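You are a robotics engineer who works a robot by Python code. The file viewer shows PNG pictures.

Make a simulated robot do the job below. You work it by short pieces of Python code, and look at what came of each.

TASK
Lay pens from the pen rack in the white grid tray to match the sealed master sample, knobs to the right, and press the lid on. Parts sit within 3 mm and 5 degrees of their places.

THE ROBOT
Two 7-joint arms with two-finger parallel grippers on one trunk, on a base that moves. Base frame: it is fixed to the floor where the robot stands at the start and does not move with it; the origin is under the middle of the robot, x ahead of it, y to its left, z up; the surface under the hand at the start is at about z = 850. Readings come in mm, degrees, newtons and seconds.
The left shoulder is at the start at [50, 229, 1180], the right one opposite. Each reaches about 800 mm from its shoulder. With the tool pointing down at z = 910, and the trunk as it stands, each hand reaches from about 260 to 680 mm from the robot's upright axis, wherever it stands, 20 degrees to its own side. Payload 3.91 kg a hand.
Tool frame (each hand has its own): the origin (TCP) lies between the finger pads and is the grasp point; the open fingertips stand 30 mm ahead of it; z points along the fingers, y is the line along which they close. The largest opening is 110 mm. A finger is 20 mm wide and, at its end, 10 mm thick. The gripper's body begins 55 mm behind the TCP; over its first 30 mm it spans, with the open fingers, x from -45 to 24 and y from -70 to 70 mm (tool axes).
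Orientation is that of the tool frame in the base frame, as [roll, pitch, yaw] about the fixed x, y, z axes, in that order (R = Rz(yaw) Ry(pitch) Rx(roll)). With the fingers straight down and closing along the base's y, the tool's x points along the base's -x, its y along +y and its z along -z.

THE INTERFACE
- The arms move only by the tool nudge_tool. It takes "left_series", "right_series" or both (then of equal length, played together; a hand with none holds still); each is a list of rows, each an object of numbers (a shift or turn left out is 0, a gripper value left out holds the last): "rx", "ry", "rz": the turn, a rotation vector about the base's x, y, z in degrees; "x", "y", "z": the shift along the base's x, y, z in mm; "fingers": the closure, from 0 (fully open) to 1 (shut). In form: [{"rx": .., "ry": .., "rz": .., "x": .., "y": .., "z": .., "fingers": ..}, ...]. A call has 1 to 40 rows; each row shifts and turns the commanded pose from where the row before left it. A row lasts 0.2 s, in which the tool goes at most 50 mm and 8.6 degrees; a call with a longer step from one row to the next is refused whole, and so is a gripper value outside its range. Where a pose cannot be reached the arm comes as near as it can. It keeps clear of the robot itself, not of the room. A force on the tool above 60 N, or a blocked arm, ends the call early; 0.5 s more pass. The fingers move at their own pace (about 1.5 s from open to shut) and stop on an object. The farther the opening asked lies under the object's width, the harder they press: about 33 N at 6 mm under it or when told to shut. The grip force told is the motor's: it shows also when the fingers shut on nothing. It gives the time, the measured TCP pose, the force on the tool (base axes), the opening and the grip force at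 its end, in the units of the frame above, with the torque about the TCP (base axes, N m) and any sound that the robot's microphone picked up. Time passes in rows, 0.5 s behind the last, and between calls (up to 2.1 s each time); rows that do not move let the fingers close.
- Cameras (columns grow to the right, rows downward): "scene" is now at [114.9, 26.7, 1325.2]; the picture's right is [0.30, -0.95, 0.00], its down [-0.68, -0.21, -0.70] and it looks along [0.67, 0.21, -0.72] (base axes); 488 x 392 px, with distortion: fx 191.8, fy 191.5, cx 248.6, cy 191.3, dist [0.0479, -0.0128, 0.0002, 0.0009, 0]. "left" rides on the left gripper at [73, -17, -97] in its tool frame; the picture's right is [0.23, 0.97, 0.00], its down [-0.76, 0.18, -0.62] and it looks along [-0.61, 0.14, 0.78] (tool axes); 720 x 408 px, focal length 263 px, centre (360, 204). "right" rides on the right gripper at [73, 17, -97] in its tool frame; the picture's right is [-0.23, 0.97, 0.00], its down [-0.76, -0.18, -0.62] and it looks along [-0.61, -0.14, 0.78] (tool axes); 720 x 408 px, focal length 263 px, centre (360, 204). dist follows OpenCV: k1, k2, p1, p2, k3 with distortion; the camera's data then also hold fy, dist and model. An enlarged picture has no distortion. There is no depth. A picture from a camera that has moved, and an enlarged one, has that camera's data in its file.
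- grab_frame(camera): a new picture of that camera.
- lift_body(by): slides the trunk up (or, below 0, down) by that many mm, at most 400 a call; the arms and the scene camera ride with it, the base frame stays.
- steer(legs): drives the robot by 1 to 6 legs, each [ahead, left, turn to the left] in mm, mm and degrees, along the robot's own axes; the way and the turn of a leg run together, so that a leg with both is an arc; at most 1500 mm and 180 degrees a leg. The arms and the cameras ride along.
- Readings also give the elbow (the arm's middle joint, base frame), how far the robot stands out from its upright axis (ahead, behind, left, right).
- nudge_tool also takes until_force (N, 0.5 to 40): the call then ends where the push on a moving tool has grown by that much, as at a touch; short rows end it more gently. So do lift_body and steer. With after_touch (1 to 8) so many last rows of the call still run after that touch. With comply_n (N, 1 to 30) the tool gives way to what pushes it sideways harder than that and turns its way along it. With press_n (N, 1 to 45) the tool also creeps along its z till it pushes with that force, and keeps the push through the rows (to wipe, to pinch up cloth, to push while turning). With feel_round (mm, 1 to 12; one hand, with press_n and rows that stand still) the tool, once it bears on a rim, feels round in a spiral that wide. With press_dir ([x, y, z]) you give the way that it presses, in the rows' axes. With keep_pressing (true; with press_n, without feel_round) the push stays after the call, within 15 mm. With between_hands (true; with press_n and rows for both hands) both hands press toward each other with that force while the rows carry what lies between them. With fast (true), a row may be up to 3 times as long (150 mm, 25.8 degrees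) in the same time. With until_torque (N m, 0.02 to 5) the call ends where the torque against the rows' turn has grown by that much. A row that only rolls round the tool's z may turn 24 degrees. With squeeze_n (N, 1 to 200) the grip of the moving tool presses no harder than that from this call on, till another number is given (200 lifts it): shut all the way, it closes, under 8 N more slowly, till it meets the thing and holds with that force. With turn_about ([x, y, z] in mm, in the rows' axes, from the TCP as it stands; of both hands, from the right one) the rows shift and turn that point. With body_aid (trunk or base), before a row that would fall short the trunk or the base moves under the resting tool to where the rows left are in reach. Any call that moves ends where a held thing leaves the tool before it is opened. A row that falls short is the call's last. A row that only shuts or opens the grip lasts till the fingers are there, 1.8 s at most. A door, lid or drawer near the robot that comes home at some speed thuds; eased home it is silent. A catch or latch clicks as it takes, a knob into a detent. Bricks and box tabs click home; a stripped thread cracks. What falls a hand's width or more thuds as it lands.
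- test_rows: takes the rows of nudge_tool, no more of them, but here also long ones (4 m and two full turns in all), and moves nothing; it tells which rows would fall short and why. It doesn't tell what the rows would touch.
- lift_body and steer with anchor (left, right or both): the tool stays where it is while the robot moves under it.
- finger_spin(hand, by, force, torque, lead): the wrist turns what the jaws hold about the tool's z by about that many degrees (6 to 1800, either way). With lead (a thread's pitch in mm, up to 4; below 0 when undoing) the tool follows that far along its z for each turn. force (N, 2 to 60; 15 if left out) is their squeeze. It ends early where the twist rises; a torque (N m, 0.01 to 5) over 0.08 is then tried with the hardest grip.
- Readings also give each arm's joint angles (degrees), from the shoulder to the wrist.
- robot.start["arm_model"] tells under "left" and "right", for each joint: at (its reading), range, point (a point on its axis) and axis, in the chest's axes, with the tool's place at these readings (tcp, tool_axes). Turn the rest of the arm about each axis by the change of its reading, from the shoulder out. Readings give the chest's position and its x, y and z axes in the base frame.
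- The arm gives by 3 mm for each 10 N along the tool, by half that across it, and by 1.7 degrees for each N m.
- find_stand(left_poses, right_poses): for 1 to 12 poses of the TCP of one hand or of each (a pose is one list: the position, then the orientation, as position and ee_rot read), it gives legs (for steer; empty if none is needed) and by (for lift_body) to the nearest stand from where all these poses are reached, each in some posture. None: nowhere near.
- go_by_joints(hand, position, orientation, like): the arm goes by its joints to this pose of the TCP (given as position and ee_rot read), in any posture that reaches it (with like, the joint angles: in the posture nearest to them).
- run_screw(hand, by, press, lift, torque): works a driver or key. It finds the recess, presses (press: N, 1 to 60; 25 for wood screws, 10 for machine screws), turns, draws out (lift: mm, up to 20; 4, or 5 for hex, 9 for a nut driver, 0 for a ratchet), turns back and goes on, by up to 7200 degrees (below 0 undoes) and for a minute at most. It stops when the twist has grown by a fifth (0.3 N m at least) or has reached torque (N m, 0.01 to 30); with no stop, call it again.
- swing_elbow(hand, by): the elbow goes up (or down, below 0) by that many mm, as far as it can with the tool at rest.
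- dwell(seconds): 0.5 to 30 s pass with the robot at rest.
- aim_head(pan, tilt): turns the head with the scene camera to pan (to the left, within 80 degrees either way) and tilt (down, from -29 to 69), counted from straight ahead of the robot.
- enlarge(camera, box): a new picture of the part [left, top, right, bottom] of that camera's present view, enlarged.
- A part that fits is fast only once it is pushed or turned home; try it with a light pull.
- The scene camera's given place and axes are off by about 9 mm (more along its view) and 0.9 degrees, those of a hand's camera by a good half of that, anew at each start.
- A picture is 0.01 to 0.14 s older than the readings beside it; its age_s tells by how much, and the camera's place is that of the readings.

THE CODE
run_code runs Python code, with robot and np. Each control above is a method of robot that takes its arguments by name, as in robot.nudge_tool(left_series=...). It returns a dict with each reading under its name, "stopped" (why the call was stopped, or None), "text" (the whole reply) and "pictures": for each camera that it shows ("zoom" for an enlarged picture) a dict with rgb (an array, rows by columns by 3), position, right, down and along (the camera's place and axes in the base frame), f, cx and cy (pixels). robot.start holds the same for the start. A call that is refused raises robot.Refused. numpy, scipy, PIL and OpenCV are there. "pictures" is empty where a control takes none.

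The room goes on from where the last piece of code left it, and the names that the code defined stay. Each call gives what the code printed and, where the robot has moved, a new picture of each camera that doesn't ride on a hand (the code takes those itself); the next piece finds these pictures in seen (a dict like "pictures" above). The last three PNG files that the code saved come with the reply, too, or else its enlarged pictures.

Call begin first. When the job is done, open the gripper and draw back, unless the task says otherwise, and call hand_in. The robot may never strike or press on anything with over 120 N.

Request:
begin()

```text
The code runs in /workdir/runs/start0.
t: 0.0
left_position: [345.6, 233.3, 1106.4]
left_ee_rot: [-179.9, 0.0, 179.9]
left_force: [-0.4, 0.1, -0.2]
left_wrist_torque: [0.03, 0.0, 0.0]
left_finger_gap: 110.1
left_gripper_force: 0.0
left_joint angles: [-25.6, 130.3, 39.0, 125.0, -56.5, 75.2, -127.1]
left_elbow: [155.0, 457.5, 1362.0]
right_position: [401.0, -109.4, 1175.3]
right_ee_rot: [-180.0, 0.1, -180.0]
right_force: [0.9, -0.7, -0.4]
right_wrist_torque: [0.03, 0.0, -0.01]
right_finger_gap: 110.2
right_gripper_force: 0.0
right_joint angles: [104.5, 31.7, -73.4, 102.1, -71.8, 110.4, -104.4]
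right_elbow: [313.8, -373.8, 1256.3]
trunk travel left (down, up): [-400.0, 103.0]
robot x, y, heading: [-3.3, 0.9, -0.0]
stands out: [447.0, 295.0, 529.0, 441.0]
chest position: [-0.4, 0.8, 1180.5]
chest axes: [[1.0, 0.0, 0.0], [0.0, 1.0, 0.0], [0.0, 0.0, 1.0]]
head pan, tilt: [17.3, 45.7]
at 0 s; pictures: scene
```

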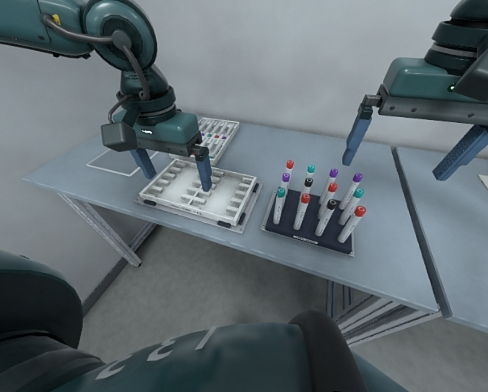

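```python
from PIL import Image
import cv2, json
print(robot.start.keys())
print(robot.start['arm_model'])
def save(p,name):
    Image.fromarray(p['rgb']).save(name)
r=robot.grab_frame(camera='left'); pl=r['pictures']['left']; save(pl,'l.png')
print(r['text'])
r=robot.grab_frame(camera='right'); pr=r['pictures']['right']; save(pr,'r.png')
r=robot.enlarge(camera='scene',box=[60,90,400,290]); save(r['pictures']['zoom'],'z.png')
print({k:v for k,v in r['pictures']['zoom'].items() if k!='rgb'}, r['pictures']['zoom']['rgb'].shape)
print({k:v for k,v in pl.items() if k!='rgb'})
```

```text
dict_keys(['stopped', 'text', 't', 'left_position', 'left_ee_rot', 'left_force', 'left_wrist_torque', 'left_finger_gap', 'left_gripper_force', 'left_joint angles', 'left_elbow', 'right_position', 'right_ee_rot', 'right_force', 'right_wrist_torque', 'right_finger_gap', 'right_gripper_force', 'right_joint angles', 'right_elbow', 'trunk travel left (down, up)', 'robot x, y, heading', 'stands out', 'chest position', 'chest axes', 'head pan, tilt', 'pictures', 'arm_model'])
{'left': {'at': [-25.59, 130.35, 39.02, 125.01, -56.48, 75.21, -127.12], 'range': [[-66.0, 170.0], [-23.0, 147.0], [-147.0, 147.0], [2.0, 144.0], [-164.0, 164.0], [-115.0, 115.0], [-172.0, 172.0]], 'point': [[50.0, 164.6, 0.0], [50.0, 229.0, 0.0], [76.0, 299.9, 54.3], [154.8, 457.1, 183.0], [225.8, 390.9, 169.1], [344.8, 233.6, 117.0], [344.8, 233.6, 62.0]], 'axis': [[0.0, -1.0, 0.0], [0.9019, 0.0, -0.4319], [-0.2796, -0.7621, -0.5839], [0.3121, 0.503, -0.806], [-0.5833, 0.7711, 0.2554], [0.7975, 0.6033, 0.0001], [0.0, -0.0002, 1.0]], 'slides': [False, False, False, False, False, False, False], 'tcp': [344.8, 233.6, -73.0], 'tool_axes': [[-1.0, 0.0003, 0.0], [0.0003, 1.0, 0.0002], [0.0, 0.0002, -1.0]]}, 'right': {'at': [104.5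, 31.65, -73.42, 102.06, -71.81, 110.4, -104.42], 'range': [[-66.0, 170.0], [-23.0, 147.0], [-147.0, 147.0], [2.0, 144.0], [-164.0, 164.0], [-115.0, 115.0], [-172.0, 172.0]], 'point': [[50.0, -164.6, 0.0], [50.0, -229.0, 0.0], [126.6, -277.8, 19.8], [313.8, -375.4, 74.1], [354.1, -295.1, 113.5], [401.9, -110.0, 184.6], [401.9, -110.0, 129.6]], 'axis': [[0.0, -1.0, 0.0], [0.2504, 0.0, -0.9681], [0.8241, -0.5248, 0.2132], [-0.385, -0.2429, 0.8904], [0.2341, 0.9075, 0.3488], [-0.9683, 0.2498, 0.0001], [0.0, 0.0003, -1.0]], 'slides': [False, False, False, False, False, False, False], 'tcp': [401.9, -109.9, -5.4], 'tool_axes': [[-1.0, 0.0008, 0.0], [0.0008, 1.0, 0.0003], [0.0, 0.0003, -1.0]]}}
taken
{'position': array([ 114.9,   26.7, 1325.2]), 'right': array([ 0.2975, -0.9547,  0.    ]), 'down': array([-0.6833, -0.2129, -0.6984]), 'along': array([ 0.6668,  0.2077, -0.7157]), 'f': 283.1, 'cx': 270.1, 'cy': 197.7, 'age_s': 0.019} (392, 488, 3)
{'position': array([ 269.9,  217.8, 1203. ]), 'right': array([-2.273e-01,  9.738e-01,  7.000e-04]), 'down': array([0.7622, 0.1776, 0.6225]), 'along': array([ 0.6062,  0.142 , -0.7825]), 'f': 262.9, 'cx': 360.0, 'cy': 204.0, 'age_s': 0.038}
at 0 s; pictures: l.png, r.png, z.png
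```

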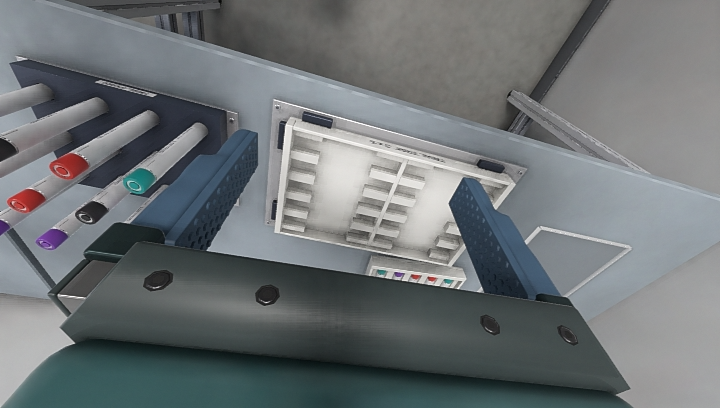

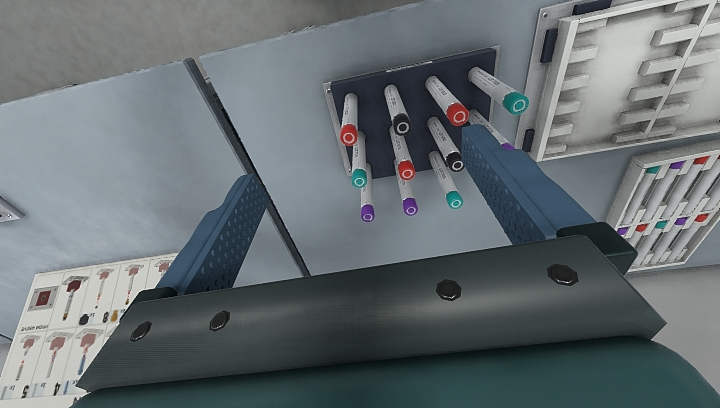

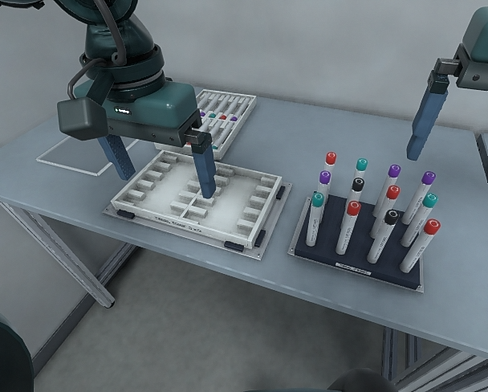

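```python
def zoom(cam,box,name=None,scale=2):
    r=robot.enlarge(camera=cam,box=box); p=r['pictures']['zoom']
    if name:
        im=Image.fromarray(p['rgb']); im=im.resize((int(im.width*scale),int(im.height*scale)),Image.LANCZOS); im.save(name)
    return p
zoom('scene',[130,140,270,240],'a.png')
zoom('scene',[255,150,375,265],'b.png')
zoom('scene',[70,105,250,190],'c.png')
```

```text
at 0 s; pictures: a.png, b.png, c.png
```

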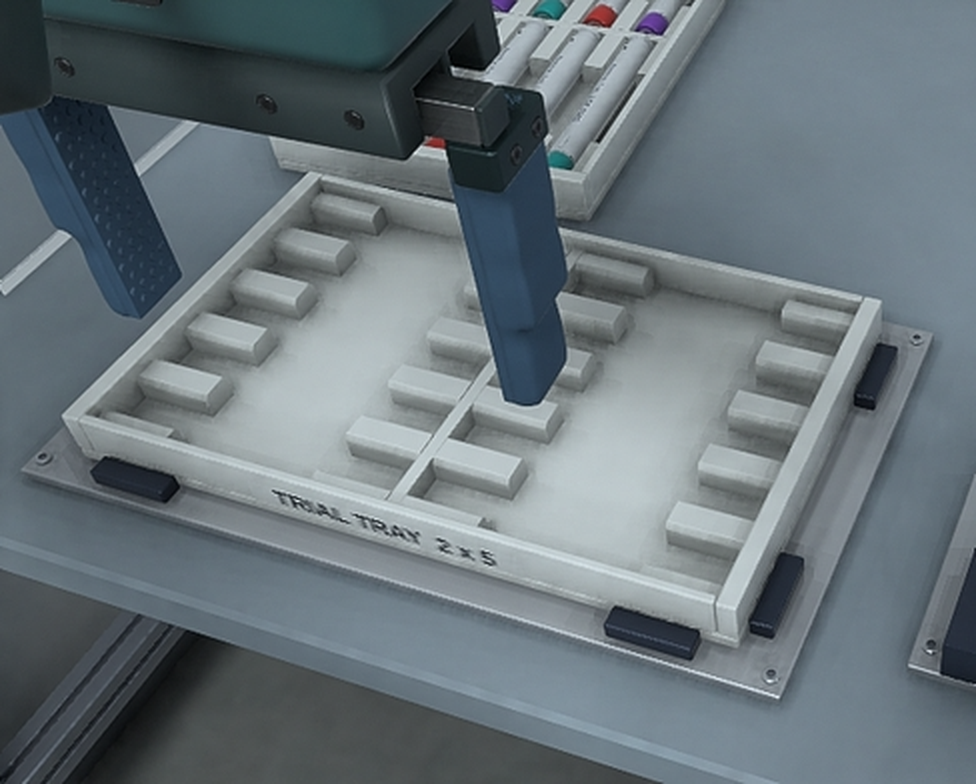

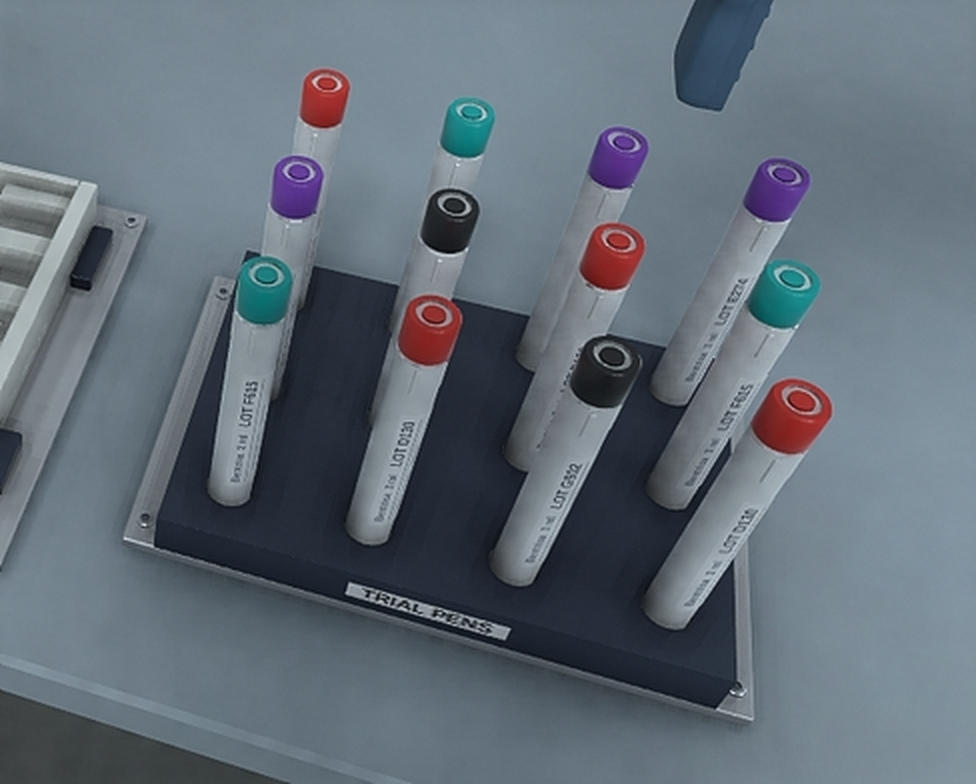

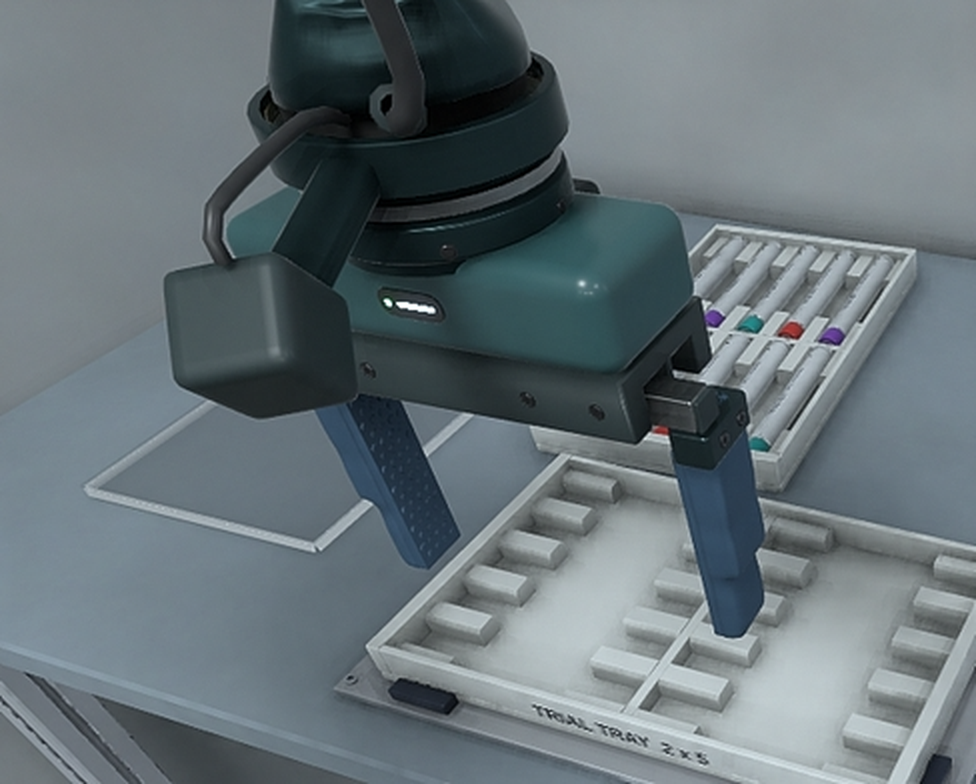

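```python
from scipy.spatial.transform import Rotation as Rot
np.set_printoptions(precision=2,suppress=True,linewidth=150)
S=dict(robot.start)
def upd(r):
    for k,v in r.items():
        if k not in('pictures',): S[k]=v
    return r
def pos(h): return np.array(S[h+'_position'],float)
def ori(h): return Rot.from_euler('xyz',S[h+'_ee_rot'],degrees=True)
def st(h):
    print(h,'pos',pos(h),'rot',np.array(S[h+'_ee_rot']),'F',np.array(S[h+'_force']),'gap',S[h+'_finger_gap'],'gf',S[h+'_gripper_force'],'q',np.array(S[h+'_joint angles']),'stop',S.get('stopped'))
def rows_to(h,p=None,R=None,step=30,astep=7,p0=None,R0=None,fingers=None,nmin=1):
    p0=pos(h) if p0 is None else np.array(p0,float); R0=ori(h) if R0 is None else R0
    d=np.zeros(3) if p is None else np.array(p,float)-p0
    rv=np.zeros(3) if R is None else (R*R0.inv()).as_rotvec(degrees=True)
    n=max(nmin,int(np.ceil(np.linalg.norm(d)/step)),int(np.ceil(np.linalg.norm(rv)/astep)))
    rows=[]
    for i in range(n):
        row=dict(x=d[0]/n,y=d[1]/n,z=d[2]/n,rx=rv[0]/n,ry=rv[1]/n,rz=rv[2]/n)
        row={k:float(v) for k,v in row.items()}
        if fingers is not None: row['fingers']=float(fingers)
        rows.append(row)
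    return rows
def nudge(h,rows,**kw):
    r=upd(robot.nudge_tool(**{h+'_series':rows},**kw))
    if r['stopped']: print('STOPPED:',r['stopped'])
    return r
def move(h,p=None,R=None,step=30,astep=7,fingers=None,**kw):
    rows=rows_to(h,p,R,step,astep,fingers=fingers)
    r=None
    for i in range(0,len(rows),40):
        r=nudge(h,rows[i:i+40],**kw)
        if r['stopped']: break
    return r
def test(h,p=None,R=None):
    r=robot.test_rows(**{h+'_series':rows_to(h,p,R,step=45,astep=8)}); print(r['text']); return r
def Rdown(yaw=0): # fingers down; yaw 0 = closing along base y, camera on robot side
    return Rot.from_euler('z',yaw,degrees=True)*Rot.from_euler('xyz',[180,0,180],degrees=True)
def grab(cam,name=None,scale=1):
    p=robot.grab_frame(camera=cam)['pictures'][cam]
    if name:
        im=Image.fromarray(p['rgb'])
        if scale!=1: im=im.resize((int(im.width*scale),int(im.height*scale)),Image.LANCZOS)
        im.save(name)
    return p
def ray(p,u,v):
    if 'dist' in p and p['dist'] is not None:
        K=np.array([[p['f'],0,p['cx']],[0,p.get('fy',p['f']),p['cy']],[0,0,1]])
        x,y=cv2.undistortPoints(np.array([[[u,v]]],float),K,np.array(p['dist'],float))[0,0]
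    else: x=(u-p['cx'])/p['f']; y=(v-p['cy'])/p['f']
    d=np.array(p['along'])+x*np.array(p['right'])+y*np.array(p['down'])
    return np.array(p['position'],float),d/np.linalg.norm(d)
def onz(p,u,v,z):
    o,d=ray(p,u,v); return o+d*(z-o[2])/d[2]
def proj(p,P):
    d=np.array(P,float)-p['position']; z=d@p['along']
    return np.stack([p['cx']+p['f']*(d@p['right'])/z,p['cy']+p['f']*(d@p['down'])/z],-1)
p0=robot.start['pictures']['scene']
print({k:v for k,v in p0.items() if k!='rgb'})
for n,(u,v) in dict(trayFL=(139,194),trayFR=(237,221),trayBR=(256,178),trayBL=(176,159),lid1=(87,164),lid2=(129,176),samp=(239,122),samp2=(213,164),rackFL=(265,229),rackFR=(352,252)).items():
    print(n,onz(p0,u,v,865))
test('left',[345,330,1230])
```

```text
{'position': array([ 114.9,   26.7, 1325.2]), 'right': array([ 0.3 , -0.95,  0.  ]), 'down': array([-0.68, -0.21, -0.7 ]), 'along': array([ 0.67,  0.21, -0.72]), 'f': 191.8, 'cx': 248.6, 'cy': 191.3, 'fy': 191.5, 'dist': array([ 0.05, -0.01,  0.  ,  0.  ,  0.  ]), 'model': 'radial', 'age_s': 0.019}
trayFL [425.4  498.45 865.  ]
trayFR [418.2  156.52 865.  ]
trayBR [615.45 154.76 865.  ]
trayBL [629.45 489.72 865.  ]
lid1 [499.78 787.26 865.  ]
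lid2 [489.51 591.67 865.  ]
samp [1004.56  355.61  865.  ]
samp2 [644.2  336.45 865.  ]
rackFL [415.98  72.29 865.  ]
rackFR [ 416.44 -152.9   865.  ]
every row is in reach
at 0 s; pictures: scene
```

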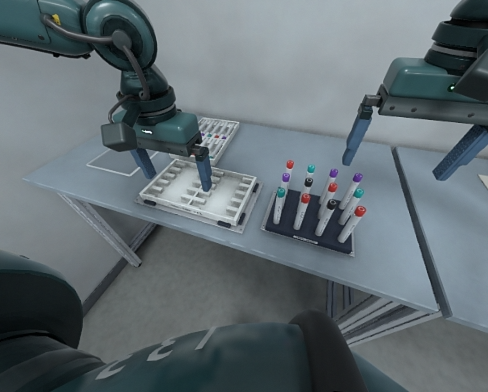

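```python
move('left',[345,400,1250]); st('left')
grab('left','l.png',1.5)
zoom('scene',[70,95,250,190],'c.png')
```

```text
left pos [ 342.7  399.6 1250. ] rot [-179.8    0.   179.8] F [-0.5  0.2 -0.1] gap 110.1 gf 0.2 q [  -6.6  116.6   35.3   98.8  -57.5  110.2 -155.4] stop None
at 2 s; pictures: scene, l.png, c.png
```

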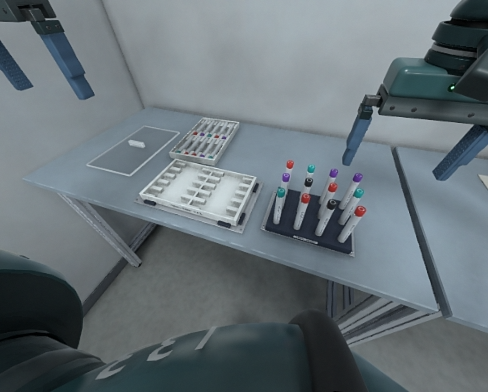

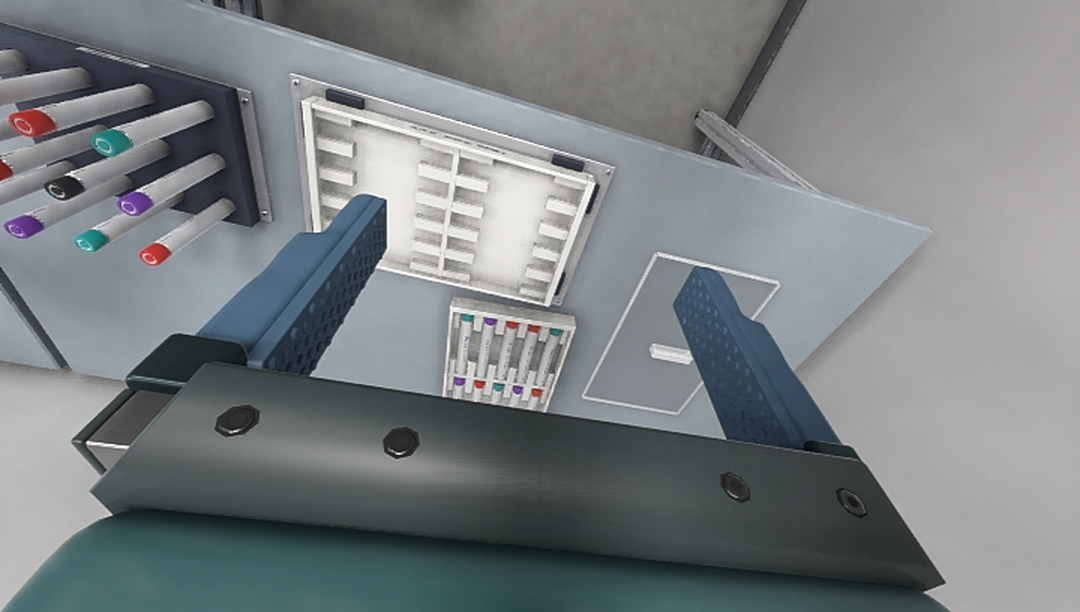

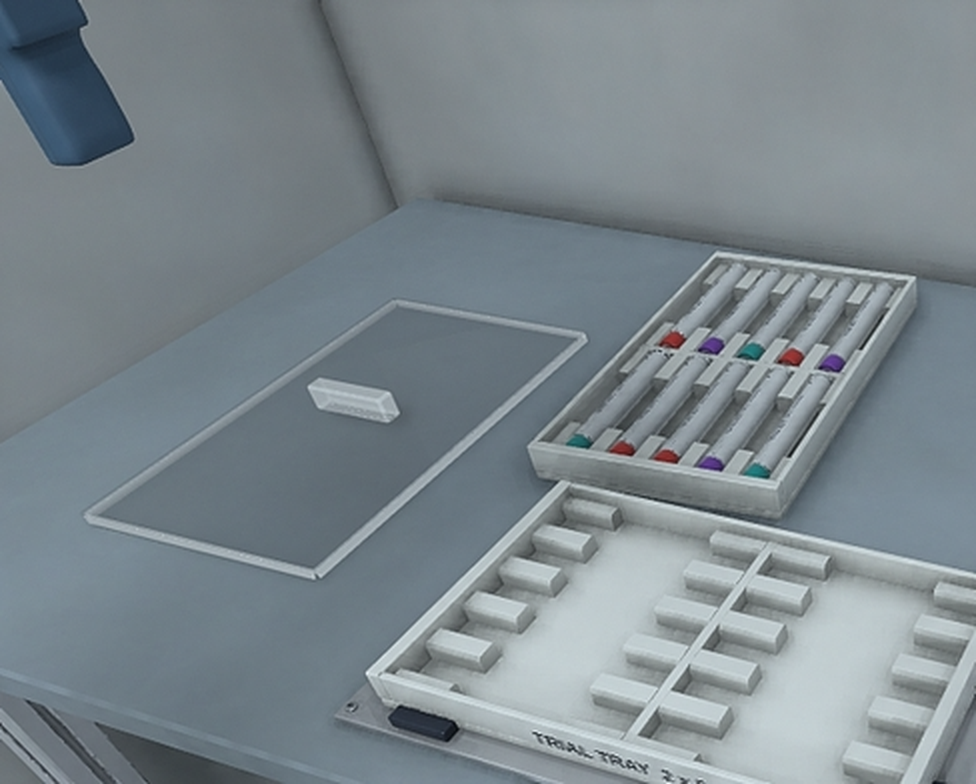

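```python
import time
zoom('scene',[165,110,245,172],'c.png')
zoom('left',[280,185,400,280],'a.png')
def P6(p,R): return [float(x) for x in p]+[float(x) for x in R.as_euler('xyz',degrees=True)]
for yaw in (90,-90):
    L=[P6([x,y,z],Rdown(yaw)) for x in (445,595) for y in (240,410) for z in (885,1000)]
    Rr=[P6([x,y,z],Rdown(0)) for x in (440,570) for y in (-130,50) for z in (1000,1120)]
    r=robot.find_stand(left_poses=L,right_poses=Rr); print(yaw,r['text'])
print({k:S[k] for k in ['stands out','robot x, y, heading','chest position','trunk travel left (down, up)']})
```

```text
90 legs: [[150.0, 0.0, 0.0]]
by: 0.0
-90 legs: [[150.0, 0.0, 0.0]]
by: 0.0
{'stands out': [447.0, 295.0, 571.0, 441.0], 'robot x, y, heading': [-3.3, 0.9, -0.0], 'chest position': [-0.4, 0.7, 1180.5], 'trunk travel left (down, up)': [-400.0, 103.0]}
at 2 s; pictures: scene, c.png, a.png
```

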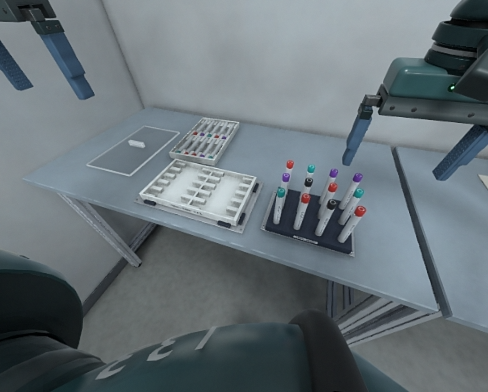

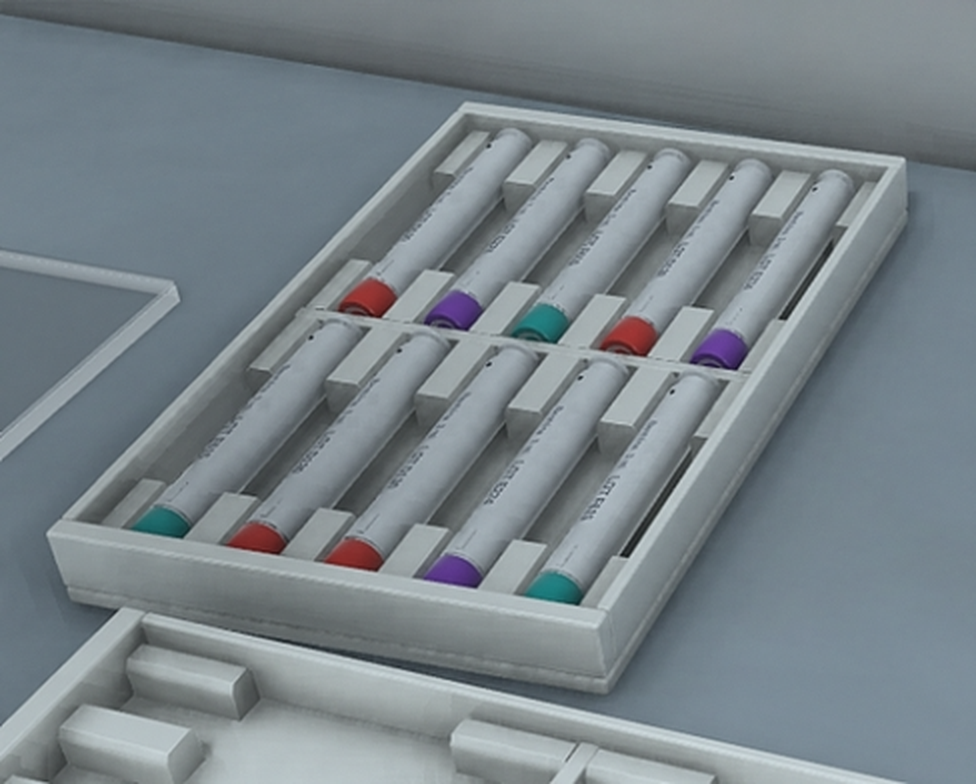

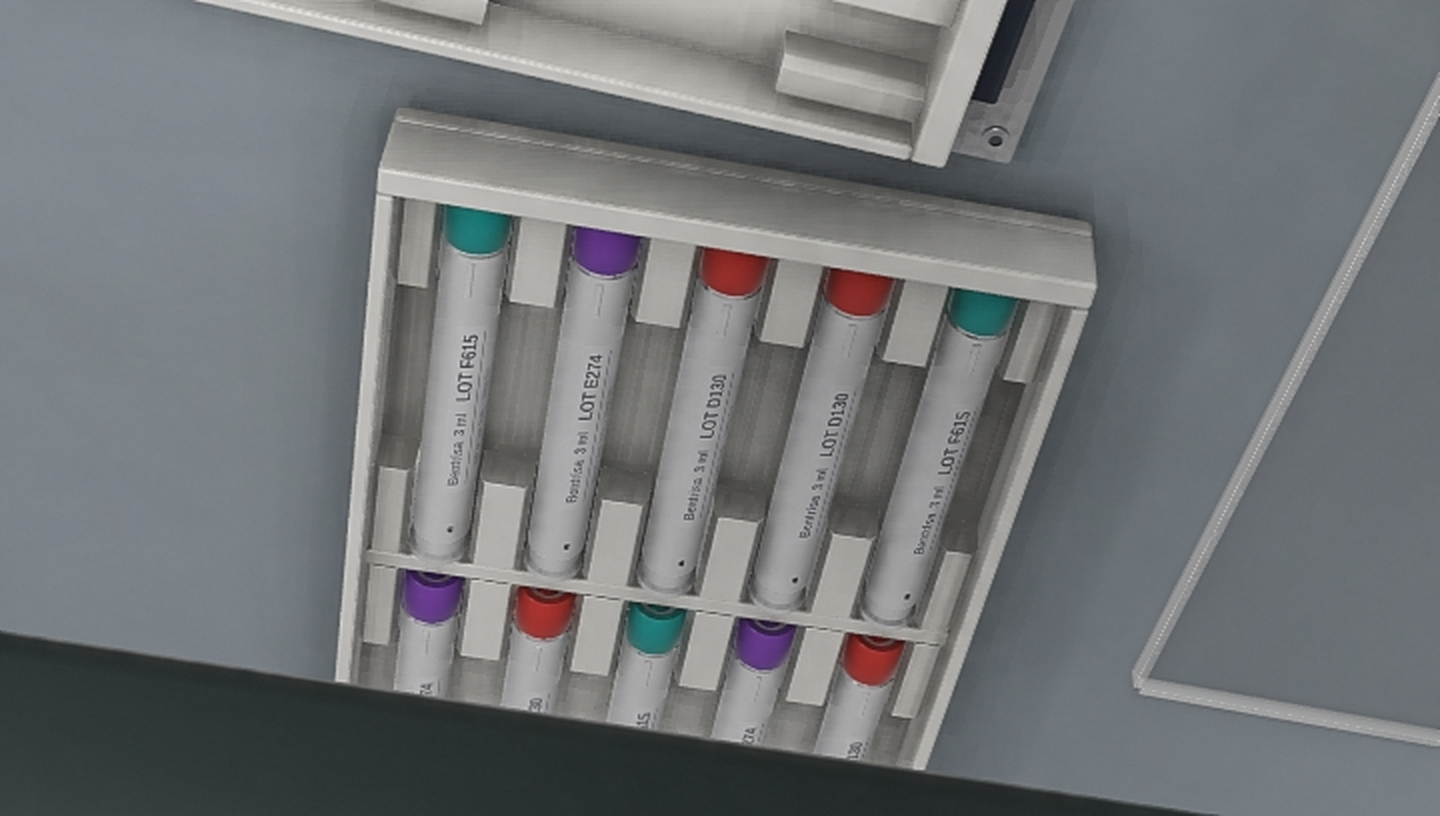

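```python
R=Rot.from_euler('y',50,degrees=True)*Rdown(0)
test('left',[300,400,1150],R)
move('left',[330,400,1170],R); st('left')
pL=grab('left','l.png',1.5)
print(S['stands out'])
```

```text
every row is in reach
left pos [ 332.1  398.4 1180.4] rot [ 179.7  -42.7 -179.9] F [-0.7  0.1 -0.3] gap 110.1 gf 0.1 q [ -24.8  140.8   10.6   88.4  -36.6  115.7 -172.1] stop None
[512.0, 295.0, 488.0, 441.0]
at 4 s; pictures: scene, l.png
```

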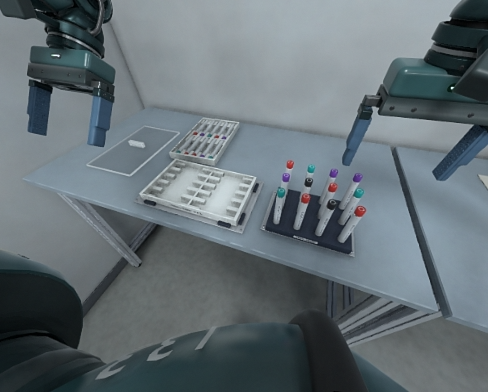

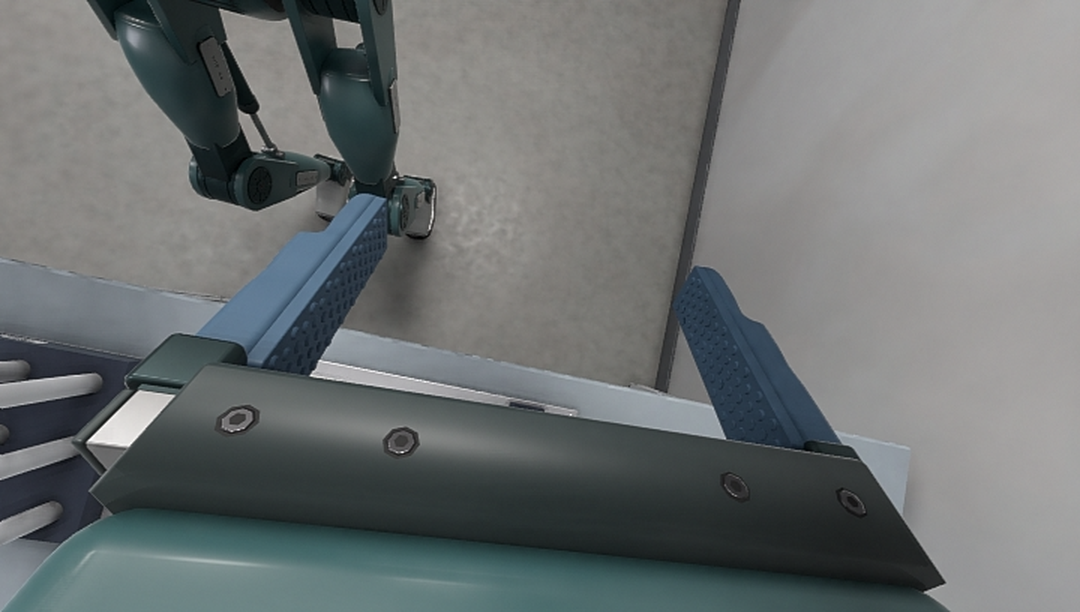

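```python
move('left',[345,350,1130],Rdown(0)); st('left')
from scipy.optimize import least_squares
AM=robot.start['arm_model']
def fk(h,q,elbow=False):
    m=AM[h]; p=np.array(m['tcp'],float); R=np.array(m['tool_axes'],float).T
    e=np.array(m['point'][3],float)
    for i in range(6,-1,-1):
        a=np.array(m['axis'][i]); a=a/np.linalg.norm(a); c=np.array(m['point'][i])
        Ri=Rot.from_rotvec(a*np.radians(q[i]-m['at'][i])).as_matrix()
        p=c+Ri@(p-c); R=Ri@R
        if i<3: e=c+Ri@(e-c)
    return (p,R,e) if elbow else (p,R)
def ik(h,p,R,chest,q0,w=0.02,yaw=0):
    m=AM[h]; lo,hi=np.array(m['range']).T
    Rc=Rot.from_euler('z',yaw,degrees=True)
    pt=Rc.inv().apply(np.array(p,float)-chest); Rt=(Rc.inv()*R).as_matrix()
    def f(q):
        pp,RR=fk(h,q)
        return np.r_[pp-pt,3*Rot.from_matrix(RR@Rt.T).as_rotvec(degrees=True),3*((q-(lo+hi)/2)/((hi-lo)/2))**5]
    s=least_squares(f,np.clip(q0,lo+1,hi-1),bounds=(lo,hi))
    return s.x,np.linalg.norm(s.fun[:6]),fk(h,s.x,True)[2]+chest
print(fk('left',S['left_joint angles'])[0]+S['chest position'])
ch=np.array([120,100,1180.])
for yaw in (90,-90):
    print('left yaw',yaw)
    for p in [(445,240,890),(595,240,890),(445,410,890),(595,410,890),(520,200,1050)]:
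        print(p,*ik('left',p,Rdown(yaw),ch,np.array([20,60,0,90,0,60,0.])))
for yaw in (90,-90):
    print('right yaw',yaw)
    for p in [(440,-130,1000),(570,-130,1000),(440,50,1000),(570,50,1000),(500,0,1080)]:
        print(p,*ik('right',p,Rdown(yaw),ch,np.array([60,40,-40,90,-40,80,0.])))
    M=Rot.from_matrix(np.array([[0,0,-1],[1,0,0],[0,-1,0]]).T)
    print('hand',*ik('right',(520,120,1050),M*Rdown(yaw),ch,np.array([60,40,-40,90,-40,80,0.])))
```

```text
left pos [ 343.3  349.7 1128.6] rot [-179.7    0.3 -179.7] F [-0.5 -0.3 -0.1] gap 110.1 gf 0.0 q [  -3.1  121.6   13.5  118.5  -57.8   82.7 -148.6] stop None
[ 343.52  350.63 1129.97]
left yaw 90
(445, 240, 890) [  80.92   44.35 -101.82  127.49 -106.43   79.77   -4.7 ] 0.02048997777376499 [ 401.8   531.68 1138.87]
(595, 240, 890) [ 83.25  34.1  -98.85  93.94 -96.59  77.83 -29.02] 0.0040488487621016195 [ 435.58  486.41 1145.51]
(445, 410, 890) [  67.19   77.76  -86.92  127.97 -105.85   77.96  -38.23] 0.02117743632826121 [ 249.04  627.71 1147.98]
(595, 410, 890) [ 79.92  56.68 -94.31  94.36 -96.61  77.76 -51.4 ] 0.004248374923711449 [ 353.82  577.09 1145.87]
(520, 200, 1050) [ 111.62   33.18 -103.79  111.19  -73.69   82.21  -15.3 ] 0.005493493777102509 [ 422.83  482.39 1275.14]
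left yaw -90
(445, 240, 890) [  53.83   43.37  -72.42  127.47 -115.58   98.48  168.09] 0.11777201764641641 [ 366.1   528.01 1044.19]
(595, 240, 890) [  78.27   34.49  -92.05   93.92 -100.32   82.05  150.32] 0.03773313072972747 [ 431.14  488.04 1125.09]
(445, 410, 890) [-47.   123.7   14.14 127.95 -94.1   46.93 147.8 ] 0.07882037691792523 [ 311.99  584.18 1285.93]
(595, 410, 890) [ 78.97  56.71 -93.01  94.34 -97.08  78.3  128.52] 0.010885692995229089 [ 353.22  577.16 1143.28]
(520, 200, 1050) [-66.   147.    73.47 111.43 -72.28  79.96 163.97] 1.2825716051046188 [ 419.32  481.79 1284.86]
right yaw 90
(440, -130, 1000) [ 105.26   65.08 -104.46  135.04  -85.86   85.1   158.96] 0.102772821238214 [ 314.25 -402.02 1214.17]
(570, -130, 1000) [ 102.9    50.94 -104.68  105.74  -83.41   83.43  143.37] 0.024721012997150342 [ 376.17 -357.57 1222.02]
(440, 50, 1000) [  60.05   22.64  -59.16  122.56 -104.41  115.    172.  ] 28.199251331223028 [ 428.76 -232.5  1042.73]
(570, 50, 1000) [ 114.05   17.35 -118.7    95.87  -67.65   68.29  158.29] 0.06276208118221456 [ 448.91 -204.78 1293.94]
(500, 0, 1080) [ 133.56   27.86 -122.48  114.05  -57.03   69.18  158.79] 0.06126236035794844 [ 381.74 -259.01 1366.49]
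hand [  19.95   13.86  -22.03  111.14  -84.17   64.78 -142.92] 0.02672049795057854 [ 290.75 -195.98  901.71]
right yaw -90
(440, -130, 1000) [ 103.05   65.3  -102.01  135.07  -86.24   86.09  -20.93] 0.05770714373141132 [ 314.42 -402.51 1209.18]
(570, -130, 1000) [ 101.58   51.16 -102.96  105.77  -84.07   84.32  -36.51] 0.00756566274215219 [ 376.22 -358.28 1217.65]
(440, 50, 1000) [ 104.82   25.43 -102.19  123.51  -81.82   77.99    5.78] 0.008973062641897619 [ 449.86 -244.52 1249.64]
(570, 50, 1000) [ 101.71   21.8  -102.87   95.92  -79.92   80.6   -17.94] 0.00537917113613094 [ 459.85 -226.06 1235.53]
(500, 0, 1080) [ 117.41   33.83 -103.79  114.08  -68.46   83.    -13.85] 0.005614064263790783 [ 410.39 -285.53 1299.28]
hand [ 39.49  37.43 -52.36 111.13 -54.94  36.33  23.55] 0.0008342906893686316 [ 342.07 -304.9   990.35]
at 6 s; pictures: scene
```

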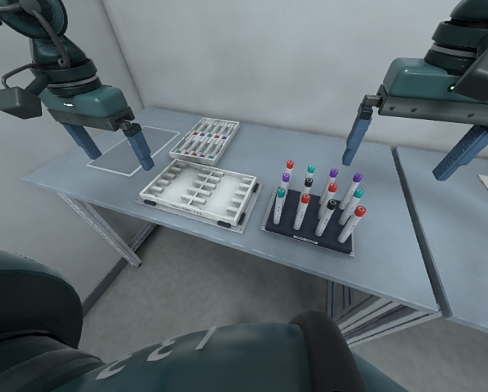

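```python
r=upd(robot.steer(legs=[[110,100,0]])); print(r['text'])
r=upd(robot.aim_head(pan=5,tilt=52))
test('left',[500,330,1080],Rdown(90)); test('right',[500,-60,1150],Rdown(-90))
```

```text
t: 7.8
left_position: [454.8, 450.0, 1128.8]
left_ee_rot: [-179.8, 0.1, -179.7]
left_force: [0.2, 0.2, -0.1]
left_wrist_torque: [0.03, -0.01, 0.01]
left_finger_gap: 110.1
left_gripper_force: 0.1
left_joint angles: [-3.4, 121.6, 13.6, 118.3, -57.7, 82.7, -148.7]
left_elbow: [187.6, 591.9, 1344.6]
right_position: [512.9, -9.1, 1174.6]
right_ee_rot: [-180.0, 0.1, -180.0]
right_force: [0.5, -1.1, 0.3]
right_wrist_torque: [0.0, 0.0, 0.01]
right_finger_gap: 110.2
right_gripper_force: 0.1
right_joint angles: [104.5, 31.7, -73.4, 102.1, -71.8, 110.4, -104.4]
right_elbow: [424.4, -274.4, 1254.3]
trunk travel left (down, up): [-400.0, 103.0]
robot x, y, heading: [113.3, 97.9, 0.1]
stands out: [447.0, 295.0, 565.0, 440.0]
chest position: [110.7, 99.4, 1180.2]
chest axes: [[1.0, 0.0001, -0.0002], [-0.0001, 1.0, -0.0002], [0.0002, 0.0002, 1.0]]
head pan, tilt: [17.3, 45.7]
every row is in reach
every row is in reach
at 9 s; pictures: scene
```

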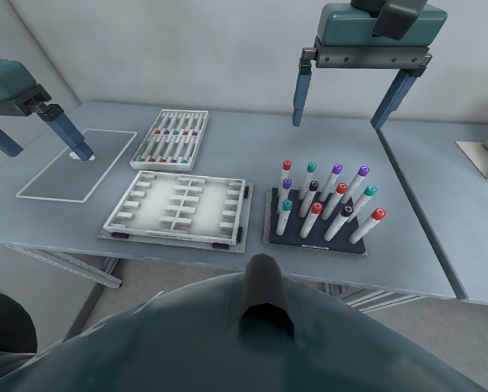

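```python
views={'left':[],'right':[]}
def mosaic(cam,k=3):
    W,H=720,408
    out=np.zeros((H*k,W*k,3),np.uint8); base=None
    for j in range(k):
        for i in range(k):
            p=robot.enlarge(camera=cam,box=[i*W//k,j*H//k,(i+1)*W//k,(j+1)*H//k])['pictures']['zoom']
            if base is None: base=dict(p); 
            M=np.array([[base['f']/p['f'],0,base['cx']-p['cx']*base['f']/p['f']],[0,base['f']/p['f'],base['cy']-p['cy']*base['f']/p['f']]])
            w=cv2.warpAffine(p['rgb'],M,(W*k,H*k)); m=cv2.warpAffine(np.ones(p['rgb'].shape[:2],np.uint8),M,(W*k,H*k),flags=cv2.INTER_NEAREST)>0
            out[m]=w[m]
    base['rgb']=out
    return base
def addview(h,name=None):
    upd(robot.dwell(seconds=0.5))
    p=mosaic(h); p['tp']=pos(h); p['tR']=ori(h); views[h].append(p)
    if name: Image.fromarray(p['rgb']).save(name)
    return p
move('left',[520,330,1080],Rdown(0)); st('left')
t=time.time(); p=addview('left','a.png'); print(time.time()-t,{k:v for k,v in p.items() if k!='rgb'})
move('left',[520,300,1060],Rdown(90)); st('left')
p=addview('left','b.png')
```

```text
left pos [ 520.5  329.  1079.3] rot [179.8  -0.2 179.8] F [-1.   0.3  0.3] gap 110.1 gf 0.1 q [ -37.6  137.    40.6  112.8  -58.7   71.2 -132.1] stop None
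16.487104415893555 {'position': array([ 447. ,  313.4, 1177.7]), 'right': array([-0.22,  0.97,  0.  ]), 'down': array([0.76, 0.17, 0.62]), 'along': array([ 0.61,  0.14, -0.78]), 'f': 788.8, 'cx': 1080.0, 'cy': 612.0, 'age_s': 0.026, 'tp': array([ 520.3,  329.4, 1079.7]), 'tR': Rotation.from_matrix(array([[-1.,  0., -0.],
                            [ 0.,  1.,  0.],
                            [ 0.,  0., -1.]]))}
left pos [ 521.1  301.2 1059.2] rot [-180.     0.2  -89.5] F [-0.8  0.3 -0.8] gap 110.1 gf 0.1 q [-43.9 139.3  46.  113.6 -61.9  69.6 -35.1] stop None
at 14 s; pictures: scene
```

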